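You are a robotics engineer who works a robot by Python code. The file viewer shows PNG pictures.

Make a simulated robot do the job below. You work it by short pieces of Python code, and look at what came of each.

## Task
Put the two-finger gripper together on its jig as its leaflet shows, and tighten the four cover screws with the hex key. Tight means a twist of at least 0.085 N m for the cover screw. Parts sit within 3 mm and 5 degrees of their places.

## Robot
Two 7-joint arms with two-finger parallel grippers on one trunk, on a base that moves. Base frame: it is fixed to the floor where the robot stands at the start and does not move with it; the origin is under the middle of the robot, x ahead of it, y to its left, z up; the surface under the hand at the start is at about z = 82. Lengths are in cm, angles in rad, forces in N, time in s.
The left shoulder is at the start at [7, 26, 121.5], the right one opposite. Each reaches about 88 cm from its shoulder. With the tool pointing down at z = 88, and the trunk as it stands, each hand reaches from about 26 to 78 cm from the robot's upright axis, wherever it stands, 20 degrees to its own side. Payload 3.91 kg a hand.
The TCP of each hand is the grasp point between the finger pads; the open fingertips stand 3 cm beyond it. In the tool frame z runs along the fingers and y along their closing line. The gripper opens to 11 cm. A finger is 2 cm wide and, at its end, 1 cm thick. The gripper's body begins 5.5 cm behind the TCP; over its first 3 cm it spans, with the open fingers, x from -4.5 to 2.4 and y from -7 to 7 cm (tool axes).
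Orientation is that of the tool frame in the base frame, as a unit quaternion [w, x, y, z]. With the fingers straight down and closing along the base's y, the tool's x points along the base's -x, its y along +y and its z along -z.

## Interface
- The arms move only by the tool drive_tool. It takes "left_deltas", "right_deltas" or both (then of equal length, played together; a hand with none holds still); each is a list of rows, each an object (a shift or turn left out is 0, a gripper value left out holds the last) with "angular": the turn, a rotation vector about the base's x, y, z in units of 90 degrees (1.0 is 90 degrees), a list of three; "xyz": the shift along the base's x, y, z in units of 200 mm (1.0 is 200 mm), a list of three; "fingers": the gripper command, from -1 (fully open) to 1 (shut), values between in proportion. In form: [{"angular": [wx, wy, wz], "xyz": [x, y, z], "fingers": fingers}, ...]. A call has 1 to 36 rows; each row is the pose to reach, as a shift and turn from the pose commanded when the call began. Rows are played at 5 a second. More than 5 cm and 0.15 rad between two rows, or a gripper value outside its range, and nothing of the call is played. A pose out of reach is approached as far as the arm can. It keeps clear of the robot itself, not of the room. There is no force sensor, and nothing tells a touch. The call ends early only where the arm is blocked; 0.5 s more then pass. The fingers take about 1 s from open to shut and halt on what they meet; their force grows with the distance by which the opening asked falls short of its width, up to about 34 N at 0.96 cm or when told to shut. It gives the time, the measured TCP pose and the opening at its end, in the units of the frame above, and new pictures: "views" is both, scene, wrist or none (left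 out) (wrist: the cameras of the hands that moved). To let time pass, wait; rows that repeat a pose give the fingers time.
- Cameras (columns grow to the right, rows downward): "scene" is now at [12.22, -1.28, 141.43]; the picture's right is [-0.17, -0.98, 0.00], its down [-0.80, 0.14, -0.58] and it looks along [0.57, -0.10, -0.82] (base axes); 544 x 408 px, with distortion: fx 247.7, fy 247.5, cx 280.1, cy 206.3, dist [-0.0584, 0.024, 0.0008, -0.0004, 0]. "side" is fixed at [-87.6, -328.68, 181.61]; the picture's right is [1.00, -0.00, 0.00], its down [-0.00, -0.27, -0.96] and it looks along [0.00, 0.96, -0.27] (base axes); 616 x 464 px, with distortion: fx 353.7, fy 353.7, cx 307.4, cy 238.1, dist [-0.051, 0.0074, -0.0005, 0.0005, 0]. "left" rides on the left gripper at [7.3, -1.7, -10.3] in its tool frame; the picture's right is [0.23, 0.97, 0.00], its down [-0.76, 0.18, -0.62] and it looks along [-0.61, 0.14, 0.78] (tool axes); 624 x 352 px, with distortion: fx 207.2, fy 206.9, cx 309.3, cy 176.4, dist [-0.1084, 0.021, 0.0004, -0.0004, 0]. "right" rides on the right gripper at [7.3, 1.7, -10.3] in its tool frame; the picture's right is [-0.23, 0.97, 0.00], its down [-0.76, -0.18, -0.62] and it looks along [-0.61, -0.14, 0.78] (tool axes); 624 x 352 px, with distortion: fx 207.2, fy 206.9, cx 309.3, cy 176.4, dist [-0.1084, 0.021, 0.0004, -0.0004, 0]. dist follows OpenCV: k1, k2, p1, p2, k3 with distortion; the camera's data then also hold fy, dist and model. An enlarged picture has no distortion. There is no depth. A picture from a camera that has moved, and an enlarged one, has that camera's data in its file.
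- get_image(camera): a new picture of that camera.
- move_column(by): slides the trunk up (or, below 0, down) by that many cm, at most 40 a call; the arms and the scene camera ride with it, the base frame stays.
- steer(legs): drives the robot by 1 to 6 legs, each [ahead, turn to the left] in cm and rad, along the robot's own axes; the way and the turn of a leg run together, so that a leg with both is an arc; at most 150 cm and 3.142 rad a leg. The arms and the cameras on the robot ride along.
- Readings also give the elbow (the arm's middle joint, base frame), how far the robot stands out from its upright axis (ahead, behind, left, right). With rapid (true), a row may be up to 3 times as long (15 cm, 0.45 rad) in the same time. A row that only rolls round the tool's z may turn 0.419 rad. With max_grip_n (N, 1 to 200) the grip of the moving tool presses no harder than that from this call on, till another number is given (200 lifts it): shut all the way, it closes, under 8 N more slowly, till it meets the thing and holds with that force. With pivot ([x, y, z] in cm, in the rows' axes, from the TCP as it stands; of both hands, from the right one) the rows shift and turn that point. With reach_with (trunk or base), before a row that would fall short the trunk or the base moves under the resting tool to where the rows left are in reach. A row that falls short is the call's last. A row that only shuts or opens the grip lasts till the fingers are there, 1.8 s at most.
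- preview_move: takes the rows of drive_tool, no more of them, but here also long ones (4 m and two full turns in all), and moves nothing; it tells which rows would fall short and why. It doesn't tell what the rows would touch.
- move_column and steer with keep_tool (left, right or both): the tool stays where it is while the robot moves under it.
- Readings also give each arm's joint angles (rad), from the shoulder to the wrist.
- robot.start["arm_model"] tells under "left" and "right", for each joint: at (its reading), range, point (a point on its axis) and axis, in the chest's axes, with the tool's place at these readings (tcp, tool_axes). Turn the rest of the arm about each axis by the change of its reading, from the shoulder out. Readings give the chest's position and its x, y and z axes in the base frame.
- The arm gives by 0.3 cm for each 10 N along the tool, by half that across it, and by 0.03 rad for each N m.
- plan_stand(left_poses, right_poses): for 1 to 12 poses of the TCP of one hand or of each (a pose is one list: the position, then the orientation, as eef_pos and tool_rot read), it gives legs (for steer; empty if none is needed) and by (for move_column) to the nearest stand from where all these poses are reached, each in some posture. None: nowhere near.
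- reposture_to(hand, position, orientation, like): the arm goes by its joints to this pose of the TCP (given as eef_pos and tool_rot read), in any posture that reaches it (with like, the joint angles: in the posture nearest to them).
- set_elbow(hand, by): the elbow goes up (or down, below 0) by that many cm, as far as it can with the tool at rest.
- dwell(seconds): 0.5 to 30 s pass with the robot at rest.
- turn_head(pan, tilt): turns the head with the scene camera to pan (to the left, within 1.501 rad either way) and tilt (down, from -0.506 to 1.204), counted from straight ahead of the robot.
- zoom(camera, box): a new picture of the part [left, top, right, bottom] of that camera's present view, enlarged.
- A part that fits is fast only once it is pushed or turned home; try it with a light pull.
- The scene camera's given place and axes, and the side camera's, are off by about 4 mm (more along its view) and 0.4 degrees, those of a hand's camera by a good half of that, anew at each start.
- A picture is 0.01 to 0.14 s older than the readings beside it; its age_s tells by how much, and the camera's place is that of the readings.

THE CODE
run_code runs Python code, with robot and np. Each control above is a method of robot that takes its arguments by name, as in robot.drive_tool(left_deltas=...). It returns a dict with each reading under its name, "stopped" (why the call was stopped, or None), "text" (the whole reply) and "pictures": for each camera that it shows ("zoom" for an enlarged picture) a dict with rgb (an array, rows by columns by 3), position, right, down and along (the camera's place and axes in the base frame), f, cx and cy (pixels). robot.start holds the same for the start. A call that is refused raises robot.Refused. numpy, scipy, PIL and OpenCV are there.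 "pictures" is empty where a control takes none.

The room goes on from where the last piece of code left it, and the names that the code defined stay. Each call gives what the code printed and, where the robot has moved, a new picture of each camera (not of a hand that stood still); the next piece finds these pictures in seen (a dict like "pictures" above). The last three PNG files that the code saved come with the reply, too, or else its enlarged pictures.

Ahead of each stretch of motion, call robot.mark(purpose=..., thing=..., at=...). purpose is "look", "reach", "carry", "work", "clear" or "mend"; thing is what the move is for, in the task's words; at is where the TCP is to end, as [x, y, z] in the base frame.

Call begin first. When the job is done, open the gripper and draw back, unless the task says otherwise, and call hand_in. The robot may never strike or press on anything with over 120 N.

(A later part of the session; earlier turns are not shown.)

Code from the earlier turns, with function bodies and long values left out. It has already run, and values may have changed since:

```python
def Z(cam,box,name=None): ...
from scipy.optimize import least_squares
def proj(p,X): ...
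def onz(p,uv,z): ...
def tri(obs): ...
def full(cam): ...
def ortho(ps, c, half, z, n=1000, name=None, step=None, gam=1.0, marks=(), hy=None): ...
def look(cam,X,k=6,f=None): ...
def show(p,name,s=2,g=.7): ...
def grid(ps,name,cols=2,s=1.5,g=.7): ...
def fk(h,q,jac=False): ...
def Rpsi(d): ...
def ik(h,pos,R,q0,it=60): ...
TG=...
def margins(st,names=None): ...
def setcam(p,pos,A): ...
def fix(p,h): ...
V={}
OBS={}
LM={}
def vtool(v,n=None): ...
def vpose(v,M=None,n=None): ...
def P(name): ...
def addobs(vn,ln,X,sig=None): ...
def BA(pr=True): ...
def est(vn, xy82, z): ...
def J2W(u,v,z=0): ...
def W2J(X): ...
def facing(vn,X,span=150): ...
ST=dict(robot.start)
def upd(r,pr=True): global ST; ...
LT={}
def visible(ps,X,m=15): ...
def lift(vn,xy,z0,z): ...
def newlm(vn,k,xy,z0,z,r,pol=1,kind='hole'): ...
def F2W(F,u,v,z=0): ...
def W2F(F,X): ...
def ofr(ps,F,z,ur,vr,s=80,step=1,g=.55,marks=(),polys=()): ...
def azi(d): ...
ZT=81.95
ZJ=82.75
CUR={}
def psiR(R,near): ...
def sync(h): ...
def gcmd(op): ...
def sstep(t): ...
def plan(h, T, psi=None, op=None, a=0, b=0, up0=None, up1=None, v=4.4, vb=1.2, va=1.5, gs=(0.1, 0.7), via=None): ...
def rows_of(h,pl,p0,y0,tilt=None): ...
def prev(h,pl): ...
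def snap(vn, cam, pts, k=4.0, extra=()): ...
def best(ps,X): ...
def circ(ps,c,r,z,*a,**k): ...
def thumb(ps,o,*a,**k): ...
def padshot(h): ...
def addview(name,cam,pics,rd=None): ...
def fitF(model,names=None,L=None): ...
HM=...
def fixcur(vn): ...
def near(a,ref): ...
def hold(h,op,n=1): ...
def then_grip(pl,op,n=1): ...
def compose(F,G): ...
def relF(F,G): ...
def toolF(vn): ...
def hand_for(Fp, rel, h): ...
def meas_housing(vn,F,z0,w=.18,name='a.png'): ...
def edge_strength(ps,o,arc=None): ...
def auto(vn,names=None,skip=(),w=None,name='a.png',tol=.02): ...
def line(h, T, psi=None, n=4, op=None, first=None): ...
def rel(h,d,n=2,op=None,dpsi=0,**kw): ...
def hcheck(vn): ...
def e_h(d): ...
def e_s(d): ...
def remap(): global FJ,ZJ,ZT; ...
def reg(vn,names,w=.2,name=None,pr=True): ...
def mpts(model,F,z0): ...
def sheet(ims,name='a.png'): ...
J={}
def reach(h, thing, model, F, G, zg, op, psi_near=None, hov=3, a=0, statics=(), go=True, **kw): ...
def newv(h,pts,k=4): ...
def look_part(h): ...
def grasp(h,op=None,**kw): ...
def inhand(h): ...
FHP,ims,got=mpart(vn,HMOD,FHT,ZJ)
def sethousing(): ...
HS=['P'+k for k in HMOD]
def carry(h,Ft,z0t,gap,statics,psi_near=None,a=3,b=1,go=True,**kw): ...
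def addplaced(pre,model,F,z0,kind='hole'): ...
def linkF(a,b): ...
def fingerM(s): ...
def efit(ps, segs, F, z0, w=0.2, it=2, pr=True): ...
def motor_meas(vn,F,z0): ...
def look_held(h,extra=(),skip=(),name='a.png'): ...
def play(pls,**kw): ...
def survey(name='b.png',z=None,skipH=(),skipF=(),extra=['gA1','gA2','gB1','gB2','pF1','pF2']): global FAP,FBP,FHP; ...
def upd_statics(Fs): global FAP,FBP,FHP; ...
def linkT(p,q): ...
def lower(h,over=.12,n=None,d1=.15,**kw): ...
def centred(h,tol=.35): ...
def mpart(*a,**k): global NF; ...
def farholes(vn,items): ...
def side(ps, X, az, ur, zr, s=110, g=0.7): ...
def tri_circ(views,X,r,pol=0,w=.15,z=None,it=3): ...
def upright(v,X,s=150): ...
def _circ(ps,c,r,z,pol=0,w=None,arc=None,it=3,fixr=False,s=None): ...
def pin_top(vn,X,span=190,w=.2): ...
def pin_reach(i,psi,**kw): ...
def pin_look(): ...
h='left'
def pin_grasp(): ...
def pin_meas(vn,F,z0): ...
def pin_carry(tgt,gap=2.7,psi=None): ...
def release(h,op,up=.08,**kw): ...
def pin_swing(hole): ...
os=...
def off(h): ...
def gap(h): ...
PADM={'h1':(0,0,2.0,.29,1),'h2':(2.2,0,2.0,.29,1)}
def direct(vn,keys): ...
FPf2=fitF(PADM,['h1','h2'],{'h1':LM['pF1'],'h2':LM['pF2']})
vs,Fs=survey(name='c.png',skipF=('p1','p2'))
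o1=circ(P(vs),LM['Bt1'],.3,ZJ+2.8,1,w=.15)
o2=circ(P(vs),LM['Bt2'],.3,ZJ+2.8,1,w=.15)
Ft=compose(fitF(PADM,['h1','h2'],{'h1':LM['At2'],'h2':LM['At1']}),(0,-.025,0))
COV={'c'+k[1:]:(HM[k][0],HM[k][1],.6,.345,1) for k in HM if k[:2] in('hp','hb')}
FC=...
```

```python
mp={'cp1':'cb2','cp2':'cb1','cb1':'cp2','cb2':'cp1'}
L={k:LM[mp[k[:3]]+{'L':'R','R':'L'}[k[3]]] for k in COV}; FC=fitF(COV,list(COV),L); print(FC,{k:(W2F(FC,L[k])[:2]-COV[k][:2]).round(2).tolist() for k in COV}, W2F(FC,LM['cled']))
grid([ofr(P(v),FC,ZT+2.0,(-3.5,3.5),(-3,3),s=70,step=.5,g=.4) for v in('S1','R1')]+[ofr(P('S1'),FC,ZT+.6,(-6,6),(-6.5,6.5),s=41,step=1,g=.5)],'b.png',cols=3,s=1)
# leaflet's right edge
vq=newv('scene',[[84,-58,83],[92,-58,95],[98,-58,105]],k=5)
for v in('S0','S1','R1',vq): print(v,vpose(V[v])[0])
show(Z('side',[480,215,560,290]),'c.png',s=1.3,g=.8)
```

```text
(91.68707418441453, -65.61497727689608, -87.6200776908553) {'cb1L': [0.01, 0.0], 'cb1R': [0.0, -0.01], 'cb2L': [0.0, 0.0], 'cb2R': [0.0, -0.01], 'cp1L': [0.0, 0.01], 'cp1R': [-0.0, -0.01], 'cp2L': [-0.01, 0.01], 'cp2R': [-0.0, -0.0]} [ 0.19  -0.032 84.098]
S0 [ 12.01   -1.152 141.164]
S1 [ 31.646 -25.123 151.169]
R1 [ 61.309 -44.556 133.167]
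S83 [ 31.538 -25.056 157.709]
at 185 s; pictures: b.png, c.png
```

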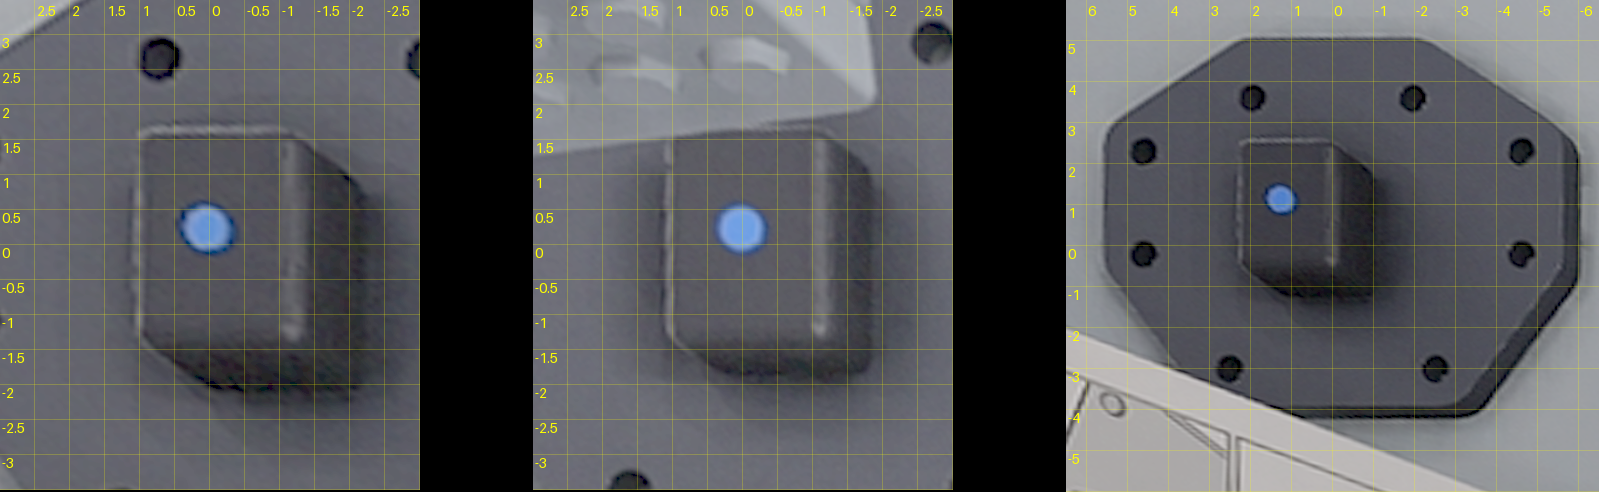

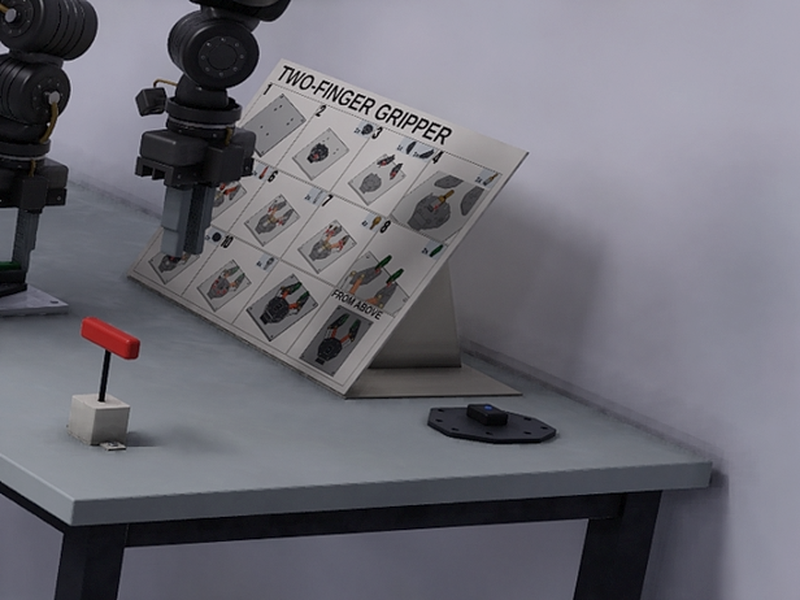

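```python
for k in('At1','At2'): LT.pop(k)
release(h,4.8,up=.22)
T=np.array([LM['sc3'][0]-5.2,LM['sc3'][1]+3,96.]); pl=plan(h,T,-140,op=2.6,a=2.6,up0=4,gs=(.3,.9)); print(len(pl),prev(h,pl))
robot.mark(purpose='clear',thing='green pad',at=T.tolist()); play({h:pl})
TG['R cover']=(91.7,-65.8,85.8)
for d in(3,4,5,6,7): print(d,margins((19.6+d*.984,-26.07+d*.177,10.2,138),['R cover']))
robot.mark(purpose='reach',thing='cover',at=[91.7,-65.8,85.8])
r=upd(robot.steer(legs=[[5.5,0]])); sync('left'); sync('right'); print(ST['robot x, y, heading'],CUR,ST['chest position'])
CS=[k for k in LT if k[:2] in('cp','cb') or k=='cled']
for k in CS: LT.pop(k)
h='right'
reach(h,'cover',COV,FC,(.2,0,180),.8,4.0,psi_near=92,hov=3,b=1.5,up1=4,via=[[76,-69,97]],statics=[],go=False); print(J[h]['pl'][::3].round(1))
```

```text
left t 186.0 rows 2 at [ 62.11 -21.88  87.49] err [ 0.077 -0.117 -0.288] psi -81.65 (0.19) tilt [-0.24 -0.1 ] w 4.83 q [1.216, -0.141, -1.969, 1.297, -1.145, -0.244, 1.421] cz 137.97
11 every row is in reach
left t 188.7 rows 11 at [56.72  2.72 96.06] err [-0.263 -0.187  0.06 ] psi -139.61 (0.39) tilt [ 0.08 -0.22] w 2.62 q [1.496, 0.515, -2.101, 1.997, -1.065, -0.284, 0.379] cz 138.28
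3 {'R cover': -0.4886443846504097}
4 {'R cover': 0.499243307427898}
5 {'R cover': 1.4720360220483448}
6 {'R cover': 2.107232817623212}
7 {'R cover': 2.843080740864494}
[24.88, -24.87, 0.184] {'left': array([62.71,  3.77, 95.99]), 'right': array([ 72.  , -50.83,  98.79])} [25.7, -25.01, 138.28]
27 rows; every row is in reach
[[ 72.1 -51.2  98.8 287.7   0.7]
 [ 73.2 -54.2  98.4 265.2   0.7]
 [ 75.  -57.4  97.8 240.2   0.6]
 [ 77.3 -60.2  97.2 215.2   0.5]
 [ 80.  -62.6  96.4 190.2   0.4]
 [ 83.  -64.4  95.4 165.2   0.3]
 [ 86.3 -65.5  94.3 140.2   0.3]
 [ 89.6 -65.9  92.7 115.2   0.3]
 [ 91.7 -65.8  90.   92.4   0.3]]
at 190 s; pictures: scene, right, left, side
```

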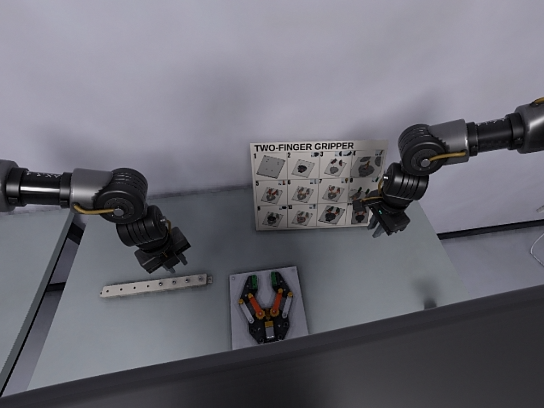

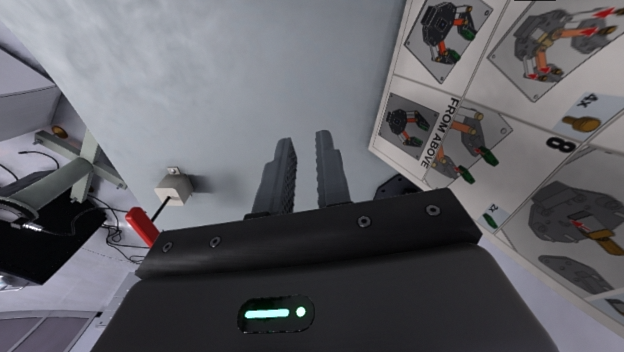

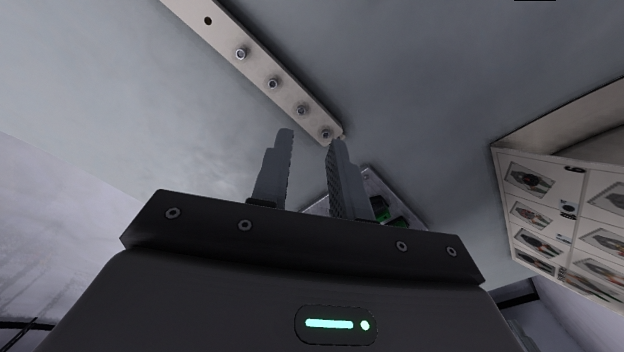

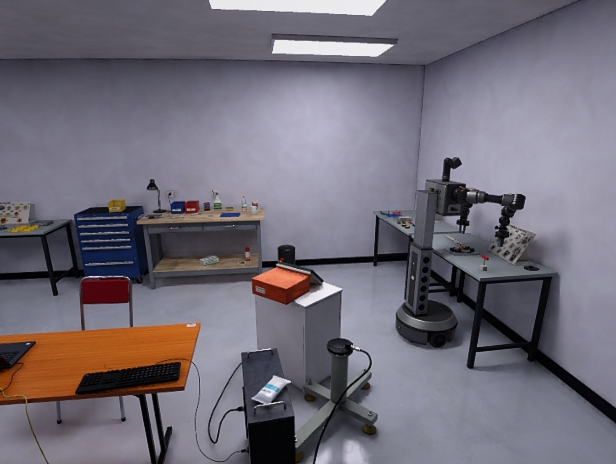

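```python
fs0=setcam(robot.start['pictures']['scene'],*vpose(V['S0'])); f15=P('S15')[-1]; f1=setcam(robot.start['pictures']['scene'],*vpose(V['S1'])); fsd=robot.start['pictures']['side']
TL,e=tri([(fs0,(276,44.5)),(f15,(248,131)),(f1,(246,112))]); print(TL,e)
BL=onz(f15,(253.5,216),ZT); BRr=onz(f15,(369.5,211),ZT); TR=BRr+(TL-BL); print(BL,BRr,TR,proj(f15,TR))
LEAF=np.array([BRr+(TR-BRr)*a+(BL-BRr)*b for a in np.linspace(0,1,40) for b in np.linspace(0,1,50)])
def clear_to(h,pl,pts):
    q=np.array(ST[h+'_joint angles']); C=np.array(ST['chest position']); Rc=np.array(ST['chest axes']).T; out=[]
    for r in pl:
        R=Rpsi(r[3]); q,e=ik(h,Rc.T@(r[:3]-C),Rc.T@R,q); Pj=fk(h,q,True)[3]@Rc.T+C
        L=(pts-r[:3])@R
        def dbox(lo,hi): return np.linalg.norm(np.maximum(np.maximum(lo-L,L-hi),0),axis=1).min()
        d=min(dbox(np.array([-5,-7,-14]),np.array([3.5,7,-5.5])),dbox(np.array([0,-4,-14]),np.array([10.5,4,-8.5])),dbox(np.array([-1,-4,-5.5]),np.array([1,4,3])))
        arm=np.array([Pj[i]+(Pj[i+1]-Pj[i])*t for i in(3,4,5) for t in np.linspace(0,1,6)])
        out.append((d,np.linalg.norm(arm[:,None]-pts[None],axis=2).min()-6))
    return np.array(out).min(0).round(1)
pl=J[h]['pl']; T=J[h]['T']; c=clear_to(h,np.r_[pl,[[*T,pl[-1,3],0]]],LEAF); print('clearance',c)
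if c.min()>1.5:
    robot.mark(purpose='reach',thing='cover',at=T.tolist()); play({h:pl}); look_part(h)
```

```text
[ 95.171 -15.131 108.298] [0.18960073799047122, 0.1848176648107704, 0.12488097045981279]
[ 80.302 -15.604  82.001] [ 82.551 -58.468  82.001] [ 97.42  -57.995 108.298] [382.259 126.882]
clearance [0.2 1.7]
at 190 s; pictures: none, as the robot has not moved
```

```python
reach(h,'cover',COV,FC,(.2,0,180),.8,4.0,psi_near=92,hov=3,b=1.2,up1=2,via=[[72,-72,99],[84,-71,95]],statics=[],go=False)
pl=J[h]['pl']; T=J[h]['T']; c=clear_to(h,np.r_[pl,[[*T,pl[-1,3],0]]],LEAF+[0,.7,0]); print('clearance',c,clear_to(h,np.array([[*T,pl[-1,3],0]]),LEAF+[0,.7,0]))
if c.min()>1.5:
    robot.mark(purpose='reach',thing='cover',at=T.tolist()); play({h:pl}); look_part(h)
```

```text
27 rows; every row is in reach
clearance [2.1 2.4] [ 3.3 13.9]
right t 196.2 rows 27 at [ 91.22 -65.79  89.09] err [-0.475  0.025  0.289] psi 92.27 (-0.11) tilt [ 0.25 -0.4 ] w 3.89 q [1.211, 0.621, -1.815, 0.569, -1.068, 0.199, 0.176] cz 138.1
part [ 91.67 -65.65 -87.57] {'cb1L': [0.01, -0.01, 0.338], 'cb1R': [0.01, 0.01, 0.341], 'cb2L': [0.01, -0.0, 0.336], 'cp1L': [-0.01, -0.0, 0.339], 'cp1R': [-0.01, 0.0, 0.34], 'cp2L': [-0.01, -0.01, 0.339], 'cp2R': [-0.0, 0.01, 0.341]}
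cur right [ 91.273 -65.822  89.161] 92.29 tilt [ 0.206 -0.258]
R84 hand from grasp pose [ 0.05  0.4  -0.14]
at 196 s; pictures: scene, right, left, side, a.png
```

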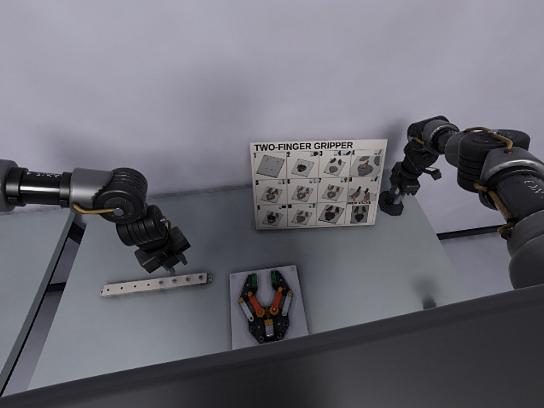

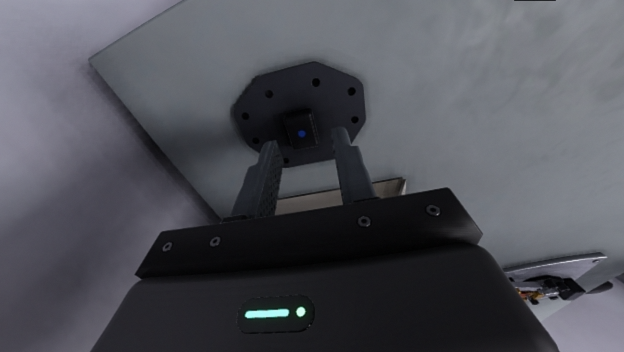

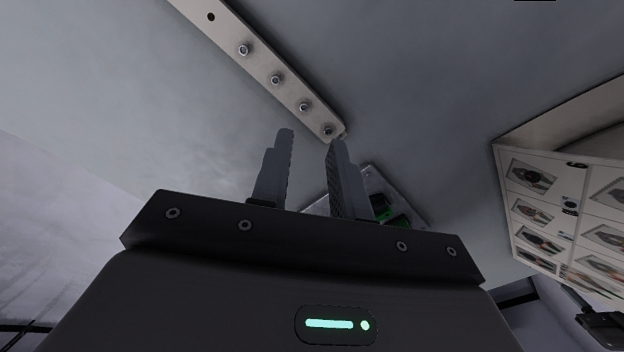

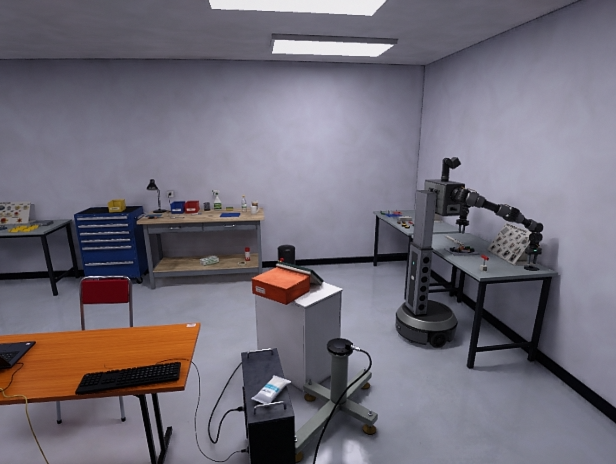

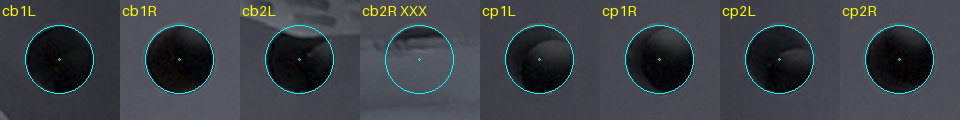

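```python
grasp(h,op=3.6); sync('left')
```

```text
right t 198.0 rows 6 at [ 91.55 -65.94  85.72] err [-0.124 -0.09  -0.081] psi 92.43 (0.01) tilt [ 0.08 -0.08] w 2.34 q [1.143, 0.452, -2.15, 0.267, -0.894, 0.552, 0.274] cz 138.1
part [ 91.54 -65.56 -87.61] {'cb1L': [0.01, 0.0, 0.34], 'cb1R': [0.01, -0.0, 0.342], 'cb2L': [-0.03, 0.02, 0.348], 'cp1L': [0.0, -0.01, 0.34], 'cp1R': [0.0, -0.01, 0.342], 'cp2L': [0.0, -0.0, 0.339], 'cp2R': [0.01, -0.0, 0.343]}
cur right [ 91.563 -65.93   85.733] 92.29 tilt [ 0.101 -0.124]
R85 hand in part [  0.37   0.   179.9 ] dz 3.73
at 198 s; pictures: scene, right, side, a.png
```

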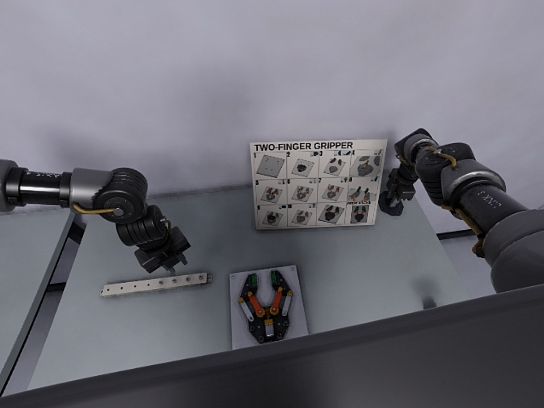

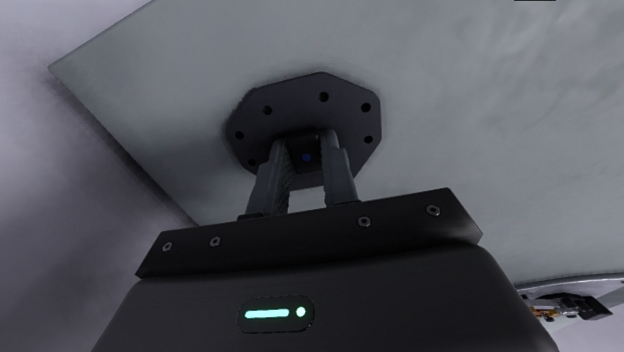

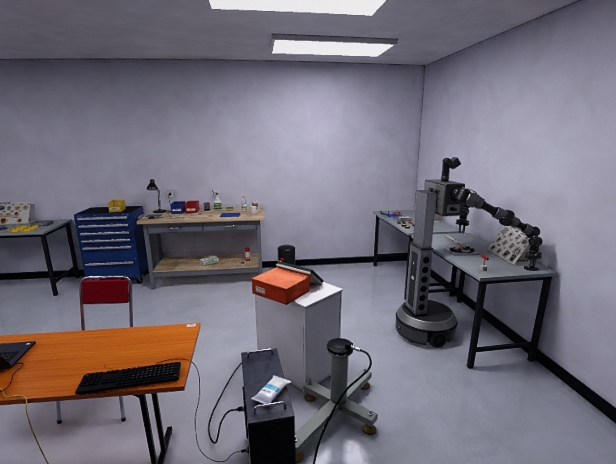

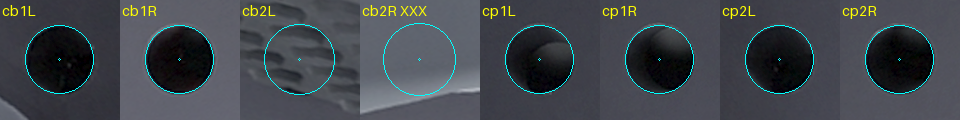

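```python
robot.mark(purpose='carry',thing='cover',at=[*FHP[:2],ZJ+2.2+3.73])
play({h:plan(h,CUR[h]+[-2,-1.5,7],a=2,up0=2,va=1.5,v=2.5)})
r=upd(robot.steer(legs=[[-5.5,0]])); sync('left'); sync('right'); print(ST['robot x, y, heading'],CUR,ST['chest position'],ST['right_gripper_width'])
vs,Fs=survey(name='c.png',skipF=('p1','p2','t1','t2'),extra=['PL1','PL2']); print(np.round(relF(FHP,Fs[0]),3))
FHP=Fs[0]; sethousing()
for k,s in(('PR1','At1'),('PR2','At2')):
    o=circ(P(vs),LM[s],.3,ZJ+2.8,1,w=.15); LM[k]=o[:3].copy(); LT[k]=(.3,1,'hole'); print(k,o[:2]-LM[s][:2],o[3:])
carry(h,FHP,ZJ+2.2,1.3,['PL1','PL2','PR1','PR2','bNL','bNR','bFL','bFR'],psi_near=188,a=0,b=1.3,up1=5,via=[[68,-66,96]],go=False)
print(clear_to(h,J[h]['pl'],LEAF+[0,.7,0]),J[h]['pl'][::2].round(1))
```

```text
right t 199.7 rows 6 at [ 89.67 -67.35  92.69] err [ 0.107  0.08  -0.043] psi 92.43 (0.14) tilt [ 0.08 -0.08] w 2.34 q [1.3, 0.775, -1.848, 0.857, -1.086, 0.143, 0.286] cz 138.14
[19.5, -26.19, 0.174] {'left': array([56.95,  2.76, 96.04]), 'right': array([ 84.35, -68.5 ,  92.7 ])} [19.9, -26.09, 138.11] 2.34
S86 {'bFL': [0.13, 0.01], 'bFR': [0.16, 0.04], 'bNL': [0.19, 0.01], 'bNR': [0.17, -0.0], 'PL1': [0.13, 0.02], 'PL2': [0.12, 0.02]}
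reg [-0.04 -0.    0.03] [ 0.    0.08 -0.04] maxres 1.5
housing 6 moved {'hb1L': [0.01, 0.01], 'hb1R': [-0.0, 0.0], 'hb2L': [0.02, 0.0], 'hb2R': [0.03, 0.0], 'hp1L': [-0.0, 0.0], 'hp1R': [0.0, 0.01]}
ONE POINT ONLY
A 1 moved {'d1': [0.02, 0.04]}
ONE POINT ONLY
B 1 moved {'d1': [0.01, 0.03]}
[0.011 0.003 0.003]
PR1 [-0.017  0.027] [0.3   0.004]
PR2 [-0.016  0.031] [0.3   0.003]
17 rows; every row is in reach top 95.0
[5.4 9.7] [[ 83.1 -68.1  92.9  94.5   1. ]
 [ 77.1 -63.9  93.9 106.3   1. ]
 [ 71.  -57.6  94.5 120.1   1. ]
 [ 65.7 -50.6  94.9 133.9   1. ]
 [ 60.9 -43.3  95.  147.8   1. ]
 [ 56.5 -35.8  94.8 161.6   1. ]
 [ 52.4 -28.   94.1 175.5   1. ]
 [ 49.2 -21.1  91.4 188.7   1. ]
 [ 49.2 -21.1  90.2 188.7   1. ]]
at 201 s; pictures: scene, right, left, side, c.png
```

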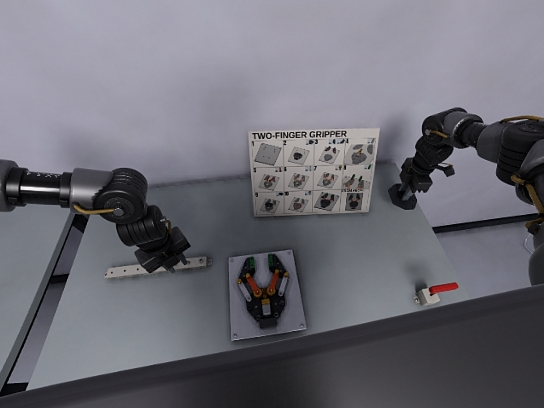

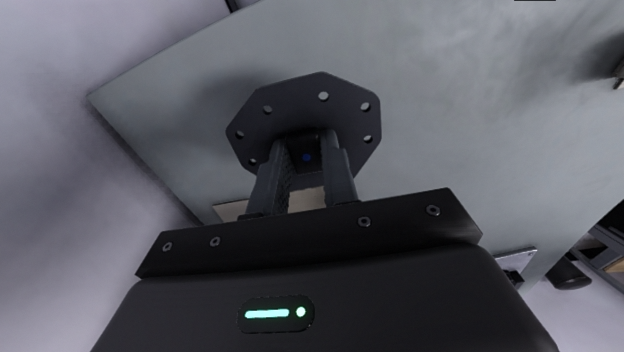

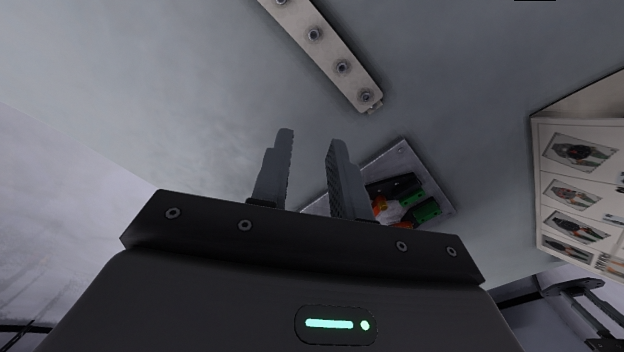

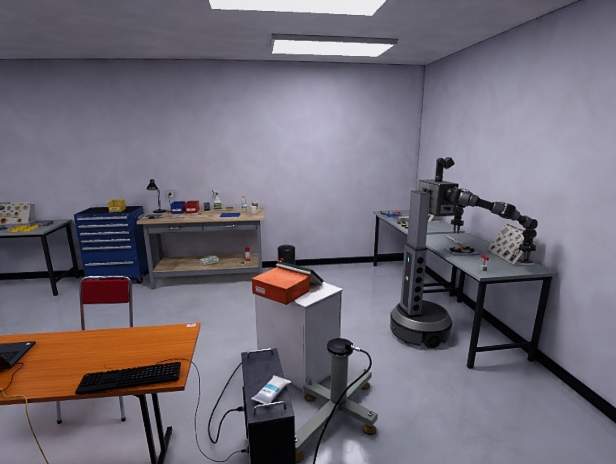

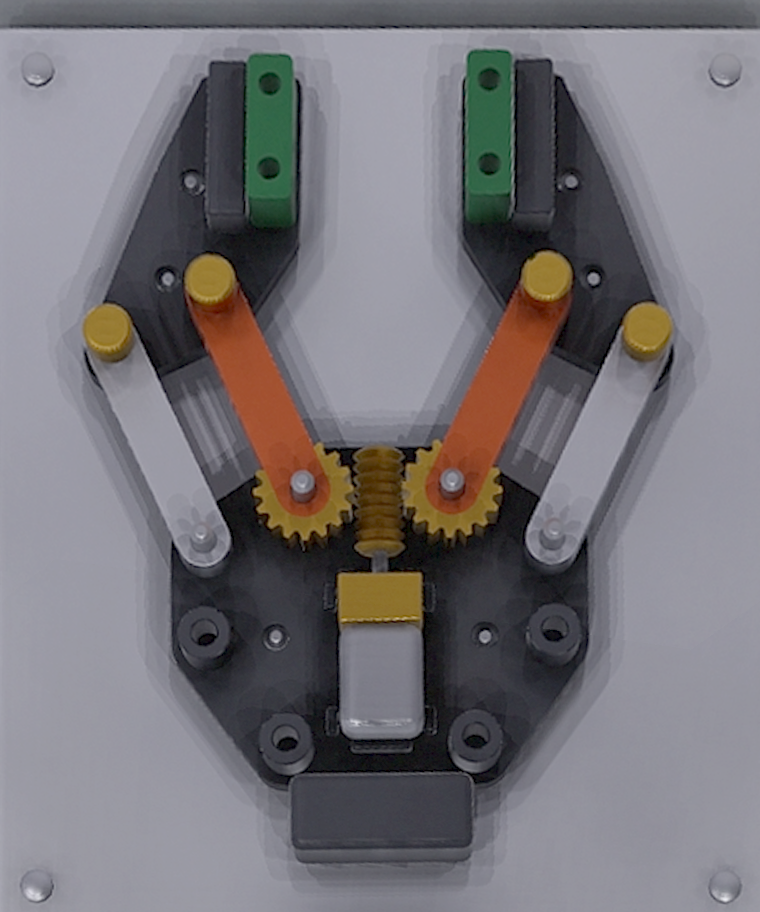

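```python
j=J[h]; j['statics']=['bNL','bNR']
for k,s in(('KL1','Bp1'),('KL2','Bp2'),('KR1','Ap1'),('KR2','Ap2')):
    o=pin_top(vs,np.array([*LM[s][:2],ZJ+2.88]),span=200,w=.15); LM[k]=o[:3].copy(); print(k,(o[:2]-LM[s][:2]).round(2),o[4].round(3))
robot.mark(purpose='carry',thing='cover',at=[*j['pl'][-1,:2],ZJ+2.2+j['dz']]); play({h:j['pl']})
look_held(h,extra=[LM[k] for k in('KL1','KL2','KR1','KR2')],skip=('cb2L','cb2R'))
vn=j['vn']
for k in('KL1','KL2','KR1','KR2'):
    if visible(P(vn),LM[k]): o=pin_top(vn,LM[k],span=200,w=.15); print(k,(o[:2]-LM[k][:2]).round(2),o[4].round(3))
grid([ortho(best(P(vn),LM[k]),LM[k],.7,ZJ+2.97,n=260,gam=.6,marks=[(*LM[k][:2],.14),(*LM[k][:2],.3)]) for k in('Php2L','Php1L','Php1R','Php2R')],'b.png',cols=4,s=1)
```

```text
KL1 [-0.07 -0.05] 0.01
KL2 [-0.06 -0.01] 0.007
KR1 [-0.03  0.08] 0.009
KR2 [-0.08  0.1 ] 0.008
right t 205.1 rows 17 at [ 49.16 -21.05  90.22] err [-0.073  0.062 -0.013] psi 188.60 (-0.09) tilt [-0.14  0.33] w 2.34 q [1.265, -0.124, -2.089, 1.859, -1.187, -0.428, 0.436] cz 138.29
R87 {}
cur right [ 49.171 -21.05   90.235] 188.67 tilt [-0.141  0.211]
part [ 48.81 -21.1    8.98] {'cb1L': [-0.02, 0.01, 0.331], 'cb1R': [-0.06, 0.01, 0.326], 'cp1L': [-0.02, -0.02, 0.348], 'cp1R': [0.14, -0.02, 0.309], 'cp2L': [-0.02, 0.0, 0.329], 'cp2R': [-0.02, 0.01, 0.306]}
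R87 shift in hand [0.01 0.01 0.22] gap 1.30
  off target {'cb1L': [-0.07, 0.07], 'cb1R': [-0.04, 0.07], 'cb2L': [-0.06, 0.06], 'cb2R': [-0.04, 0.06], 'cp1L': [-0.06, 0.08], 'cp1R': [-0.05, 0.08], 'cp2L': [-0.07, 0.08], 'cp2R': [-0.04, 0.08]}
KL1 [ 0.05 -0.08] 0.002
KL2 [ 0.08 -0.13] 0.004
KR2 [0.06 0.02] 0.002
at 205 s; pictures: scene, right, side, a.png, b.png
```

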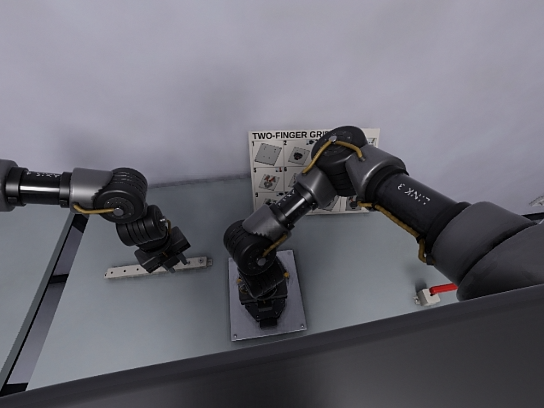

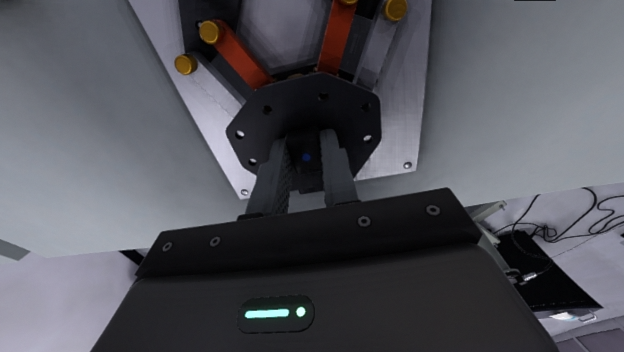

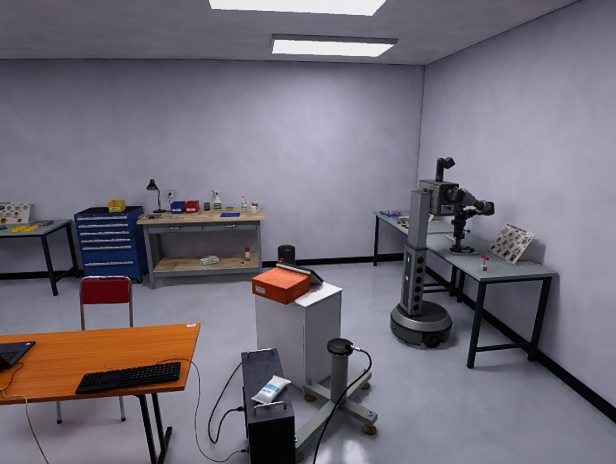

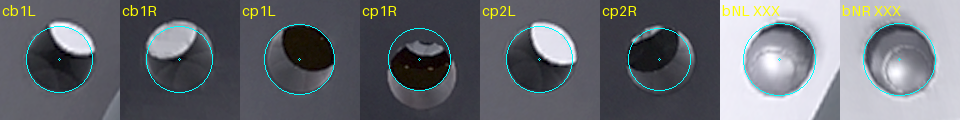

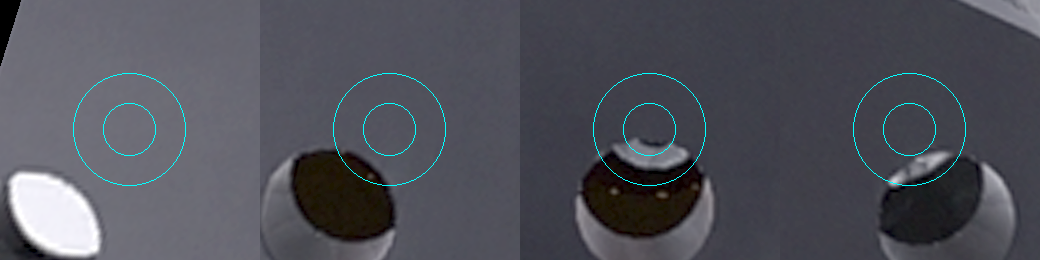

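```python
def reg_extra(vn,obs):
    v=V[vn]
    for k,o in obs.items(): addobs(vn,k,o,.0008)
    ks=[k for k in OBS if k[0]==vn]; sn=np.array(v.get('sig',[.06]*3+[.0015]*3)); L=np.array([LM[k[1]] for k in ks]); uv=np.array([OBS[k][0] for k in ks])
    def f(n):
        pos,A=vpose(v,None,n); c=(L-pos)@A.T; sg=np.array([OBS[k][1] for k in ks])+.012/c[:,2]
        return np.r_[((c[:,:2]/c[:,2:]-uv)/sg[:,None]).ravel(),n/sn]
    s=least_squares(f,v['n'],loss='soft_l1'); v['n']=s.x; print('reg',s.x[:3].round(2),np.degrees(s.x[3:]).round(2),'maxres',np.abs(s.fun[:-6]).max().round(1))
KS=['KL1','KL2','KR1','KR2']
def reg_heads(vn):
    ob={}
    for k in KS:
        if visible(P(vn),LM[k],m=40):
            o=pin_top(vn,LM[k],span=200,w=.18)
            if o[4]<.012: ob[k]=o
    print(list(ob)); reg_extra(vn,ob)
reg_heads(vn); fixcur(vn); Ft_,zt=toolF(vn)
j['rel']=relF((.37,0,179.9),(0,0,0)); j['F']=compose(Ft_,j['rel']); print(np.round(relF(FHP,j['F']),3),'gap',gap(h))
grid([ortho(best(P(vn),LM[k]),LM[k],.7,ZJ+2.97,n=200,gam=.6,marks=[(*LM[k][:2],.14),(*LM[k][:2],.3)]) for k in('Php1R','Php2R')],'b.png',cols=4,s=1)
lower(h,over=.2,n=4,d1=.1)
vn=newv(h,mpts(COV,FHP,ZJ+2.2)+[LM[k] for k in KS]); reg_heads(vn); fixcur(vn); Ft_,zt=toolF(vn); print(np.round(relF(FHP,compose(Ft_,j['rel'])),3),'gap',gap(h))
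ofr(P(vn),FHP,ZJ+2.8,(-2,6),(-6,6),s=70,step=0,marks=[(*m[:2],.34) for m in COV.values()]).save('a.png')
```

```text
['KL1', 'KL2', 'KR2']
reg [-0.06  0.03  0.14] [ 0.02 -0.01 -0.02] maxres 0.6
cur right [ 49.112 -21.017  90.372] 188.65 tilt [-0.135  0.227]
[-0.104  0.116 -0.039] gap 1.4385537747582333
right t 206.4 rows 5 at [ 49.28 -21.12  88.97] err [ 0.048 -0.004  0.237] psi 188.60 (-0.08) tilt [0.21 0.25] w 2.34 q [1.237, -0.12, -2.105, 1.819, -1.166, -0.442, 0.393] cz 138.11
['KL1', 'KL2', 'KR2']
reg [-0.12 -0.01  0.07] [ 0.01 -0.    0.01] maxres 0.4
cur right [ 49.196 -21.084  89.058] 188.68 tilt [0.07  0.291]
[-0.031  0.036 -0.012] gap 0.12480746580979485
at 206 s; pictures: scene, right, side, b.png, a.png
```

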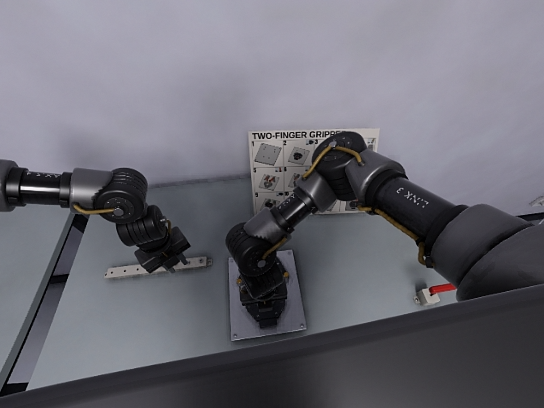

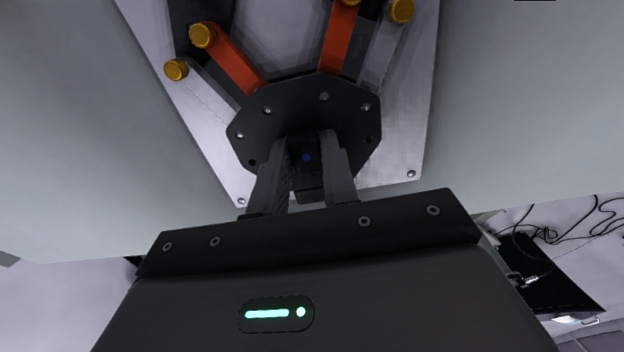

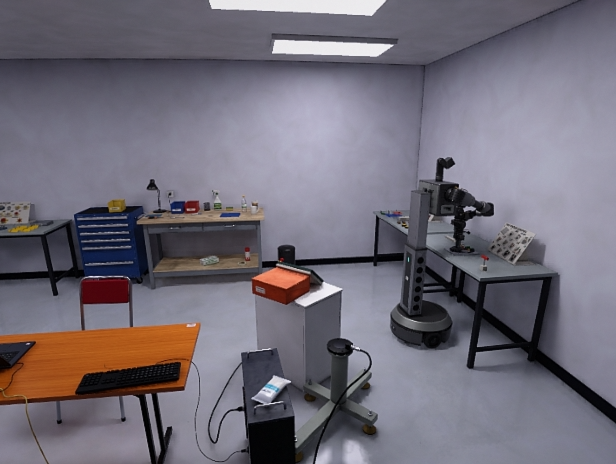

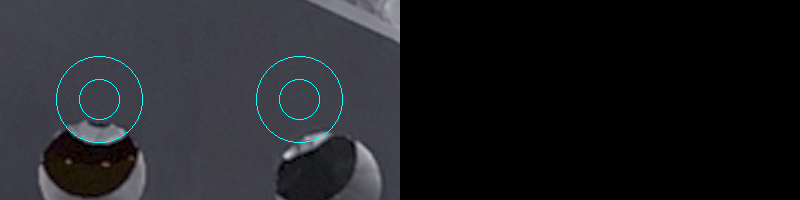

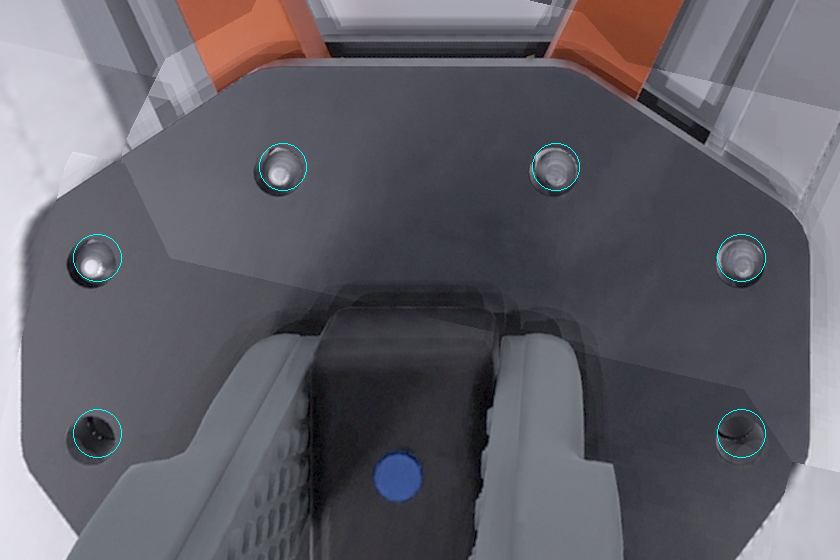

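```python
import inspect
print({k:np.round(v,2).tolist() for k,v in LM.items()})
print(LT)
print(COV)
grid([full('scene'),full('left'),full('right'),look('side',[49,-21,86],k=12)],'a.png',cols=2,s=1.5)
```

```text
{'bFR': [65.54, -28.21, 83.1], 'bFL': [62.91, -9.78, 83.15], 'bNL': [41.03, -12.94, 83.15], 'bNR': [43.65, -31.32, 83.16], 'rackR': [62.55, -2.35, 82.44], 'keyB': [50.42, -66.1, 82.49], 'gA1': [55.44, 5.46, 83.19], 'gA2': [53.62, -0.05, 83.18], 'pF1': [75.58, 14.75, 84.0], 'pF2': [73.39, 14.85, 84.0], 'oB1': [61.29, -40.9, 83.19], 'oB2': [58.11, -45.75, 83.18], 'fAd1': [38.49, -4.98, 82.8], 'dHL': [48.48, -18.42, 83.0], 'dHR': [49.27, -23.96, 83.0], 'dL1': [57.58, -14.18, 83.01], 'dL2': [60.24, -14.4, 83.0], 'dR1': [59.19, -25.46, 83.0], 'dR2': [61.68, -24.5, 83.0], 'fAd2': [40.93, -3.9, 82.8], 'fAp1': [37.51, -3.84, 82.8], 'fAp2': [36.73, -6.68, 82.8], 'hdL': [82.32, 1.42, 82.79], 'hdR': [76.94, -0.15, 82.79], 'hb1L': [83.99, 2.09, 84.22], 'hb2L': [81.19, 4.18, 84.22], 'hb2R': [76.39, 2.81, 84.23], 'hb1R': [75.15, -0.46, 84.24], 'hp2L': [84.71, -0.31, 84.76], 'hp1L': [82.51, -2.3, 84.76], 'hp1R': [78.76, -3.38, 84.76], 'hp2R': [75.86, -2.87, 84.76], 'oA1': [41.24, 16.09, 83.2], 'oA2': [35.72, 17.86, 83.2], 'pN1': [36.78, 6.3, 84.0], 'pN2': [35.96, 4.26, 84.0], 'gB1': [70.82, -55.15, 83.19], 'gB2': [74.02, -59.99, 83.2], 'fBd2': [75.07, -66.71, 82.79], 'fBd1': [74.79, -69.36, 82.8], 'fBp1': [76.16, -69.94, 82.8], 'fBp2': [73.68, -71.55, 82.79], 'cp1L': [89.06, -62.72, 82.59], 'cp2L': [87.08, -65.61, 82.6], 'cb1L': [87.18, -68.11, 82.6], 'cb2L': [89.88, -69.3, 82.6], 'cb2R': [93.79, -69.14, 82.6], 'cb1R': [96.39, -67.73, 82.6], 'cp2R': [96.28, -65.23, 82.6], 'cp1R': [94.06, -62.52, 82.6], 'cled': [91.66, -65.81, 84.1], 'bp0': [58.25, 27.64, 85.03], 'bp1': [58.82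, 23.68, 85.02], 'bp2': [59.39, 19.72, 85.02], 'bp3': [59.96, 15.77, 85.0], 'Phb1L': [47.97, -16.66, 85.22], 'Phb1R': [49.37, -25.75, 85.22], 'Phb2L': [45.52, -19.16, 85.22], 'Phb2R': [46.28, -24.1, 85.22], 'Php1L': [52.14, -18.69, 85.76], 'Php1R': [52.73, -22.55, 85.76], 'Php2L': [50.45, -16.27, 85.76], 'Php2R': [51.85, -25.37, 85.76], 'Ap1': [58.3, -24.31, 83.8], 'Ap2': [57.39, -27.12, 83.8], 'Bp1': [57.01, -15.55, 83.8], 'Bp2': [55.35, -13.11, 83.8], 'At1': [61.01, -22.37, 84.78], 'At2': [63.18, -22.06, 84.78], 'Bt1': [60.11, -16.62, 84.78], 'Bt2': [62.29, -16.3, 84.78], 'OR': [58.42, -23.53, 85.0], 'OL': [57.28, -16.07, 85.0], 'sc0': [60.52, 11.8, 84.46], 'sc1': [61.08, 7.84, 84.45], 'sc2': [61.63, 3.87, 84.46], 'sc3': [62.18, -0.09, 84.46], 'GL': [55.29, -13.14, 85.0], 'OLg': [57.36, -16.13, 85.0], 'GR': [57.39, -27.1, 85.0], 'ORg': [58.45, -23.53, 85.0], 'GLm': [55.33, -13.12, 84.52], 'PL1': [60.08, -16.68, 85.8], 'PL2': [62.26, -16.39, 85.8], 'PR1': [60.99, -22.34, 85.8], 'PR2': [63.17, -22.03, 85.8], 'KL1': [56.94, -15.6, 85.88], 'KL2': [55.29, -13.12, 85.88], 'KR1': [58.27, -24.23, 85.88], 'KR2': [57.3, -27.02, 85.88]}
{'bFR': (0.44, 0, 'bolt'), 'bFL': (0.44, 0, 'bolt'), 'bNL': (0.44, 0, 'bolt'), 'bNR': (0.44, 0, 'bolt'), 'rackR': (0.44, 0, 'bolt'), 'keyB': (0.44, 0, 'bolt'), 'dHL': (0.3, 1, 'dowel'), 'dHR': (0.3, 1, 'dowel'), 'dL1': (0.3, 1, 'dowel'), 'dL2': (0.3, 1, 'dowel'), 'dR1': (0.3, 1, 'dowel'), 'dR2': (0.3, 1, 'dowel'), 'bp0': (0.6, 0, 'head'), 'bp1': (0.6, 0, 'head'), 'bp2': (0.6, 0, 'head'), 'bp3': (0.6, 0, 'head'), 'Phb1L': (0.68, 0, 'boss'), 'Phb1R': (0.68, 0, 'boss'), 'Phb2L': (0.68, 0, 'boss'), 'Phb2R': (0.68, 0, 'boss'), 'Php1L': (0.3, -1, 'tip'), 'Php1R': (0.3, -1, 'tip'), 'Php2L': (0.3, -1, 'tip'), 'Php2R': (0.3, -1, 'tip'), 'Ap1': (0.345, 1, 'hole'),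 'Ap2': (0.345, 1, 'hole'), 'Bp1': (0.345, 1, 'hole'), 'Bp2': (0.345, 1, 'hole'), 'PL1': (0.3, 1, 'hole'), 'PL2': (0.3, 1, 'hole'), 'PR1': (0.3, 1, 'hole'), 'PR2': (0.3, 1, 'hole')}
{'cb1L': (-0.2, 4.6, 0.6, 0.345, 1), 'cb1R': (-0.2, -4.6, 0.6, 0.345, 1), 'cb2L': (-3, 2.5, 0.6, 0.345, 1), 'cb2R': (-3, -2.5, 0.6, 0.345, 1), 'cp1L': (3.61, 1.95, 0.6, 0.345, 1), 'cp1R': (3.61, -1.95, 0.6, 0.345, 1), 'cp2L': (2.31, 4.6, 0.6, 0.345, 1), 'cp2R': (2.31, -4.6, 0.6, 0.345, 1)}
at 206 s; pictures: a.png
```

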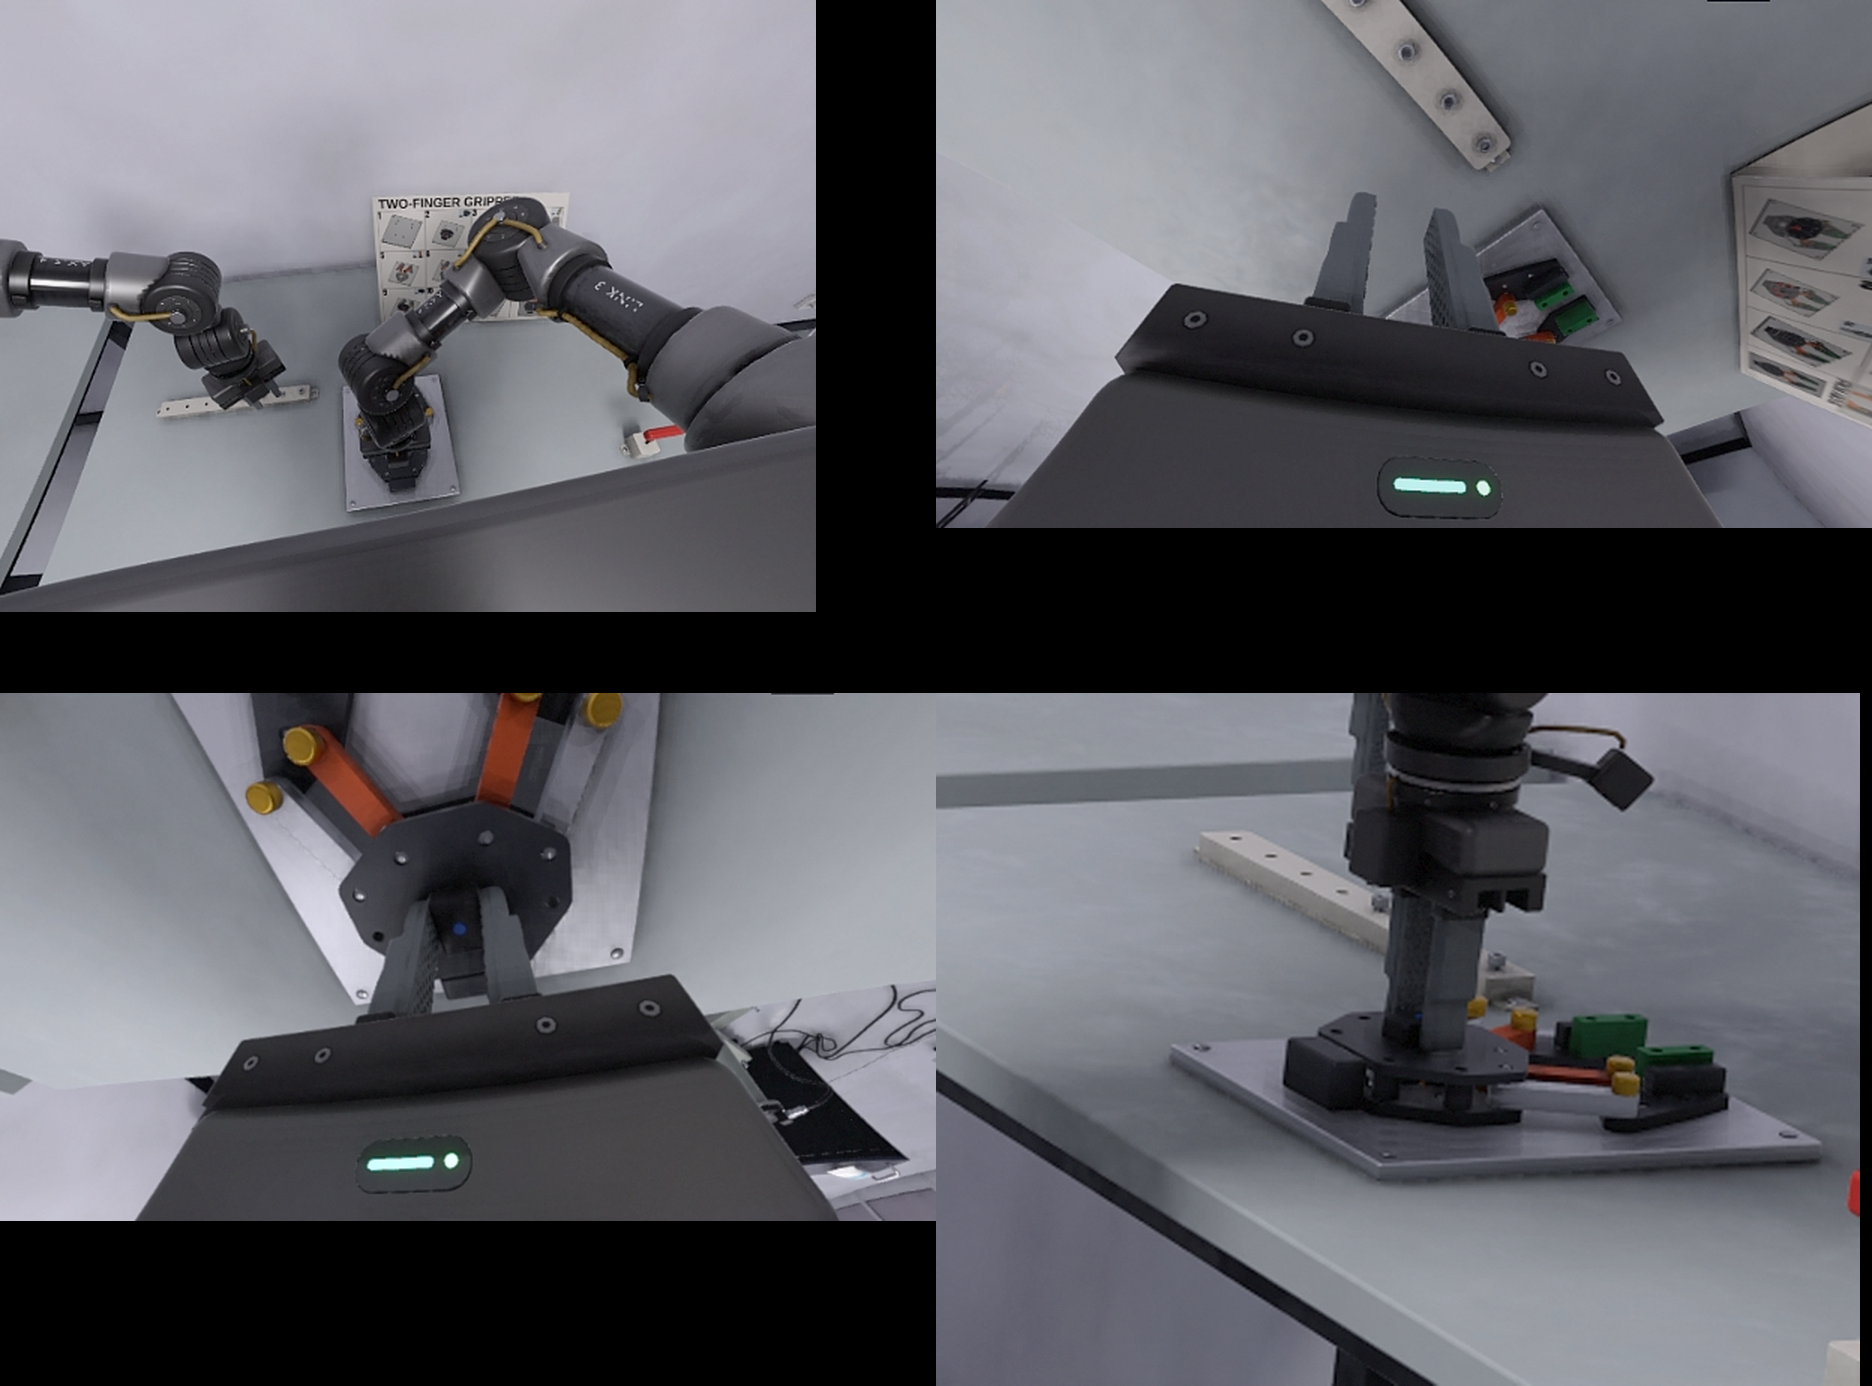

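```python
ims=[look('right',LM[k]+[0,0,.1],k=16) for k in ['Php1L','Php1R','Php2L','Php2R']]+[look('right',LM[k]+[0,0,.6],k=16) for k in ['Phb1L','Phb1R']]
grid(ims,'a.png',cols=3,s=1,g=.55)
grid([look('side',[49,-21,85],k=36),look('scene',[47,-21,85],k=8)],'b.png',cols=2,s=1.5,g=.55)
```

```text
at 206 s; pictures: a.png, b.png
```

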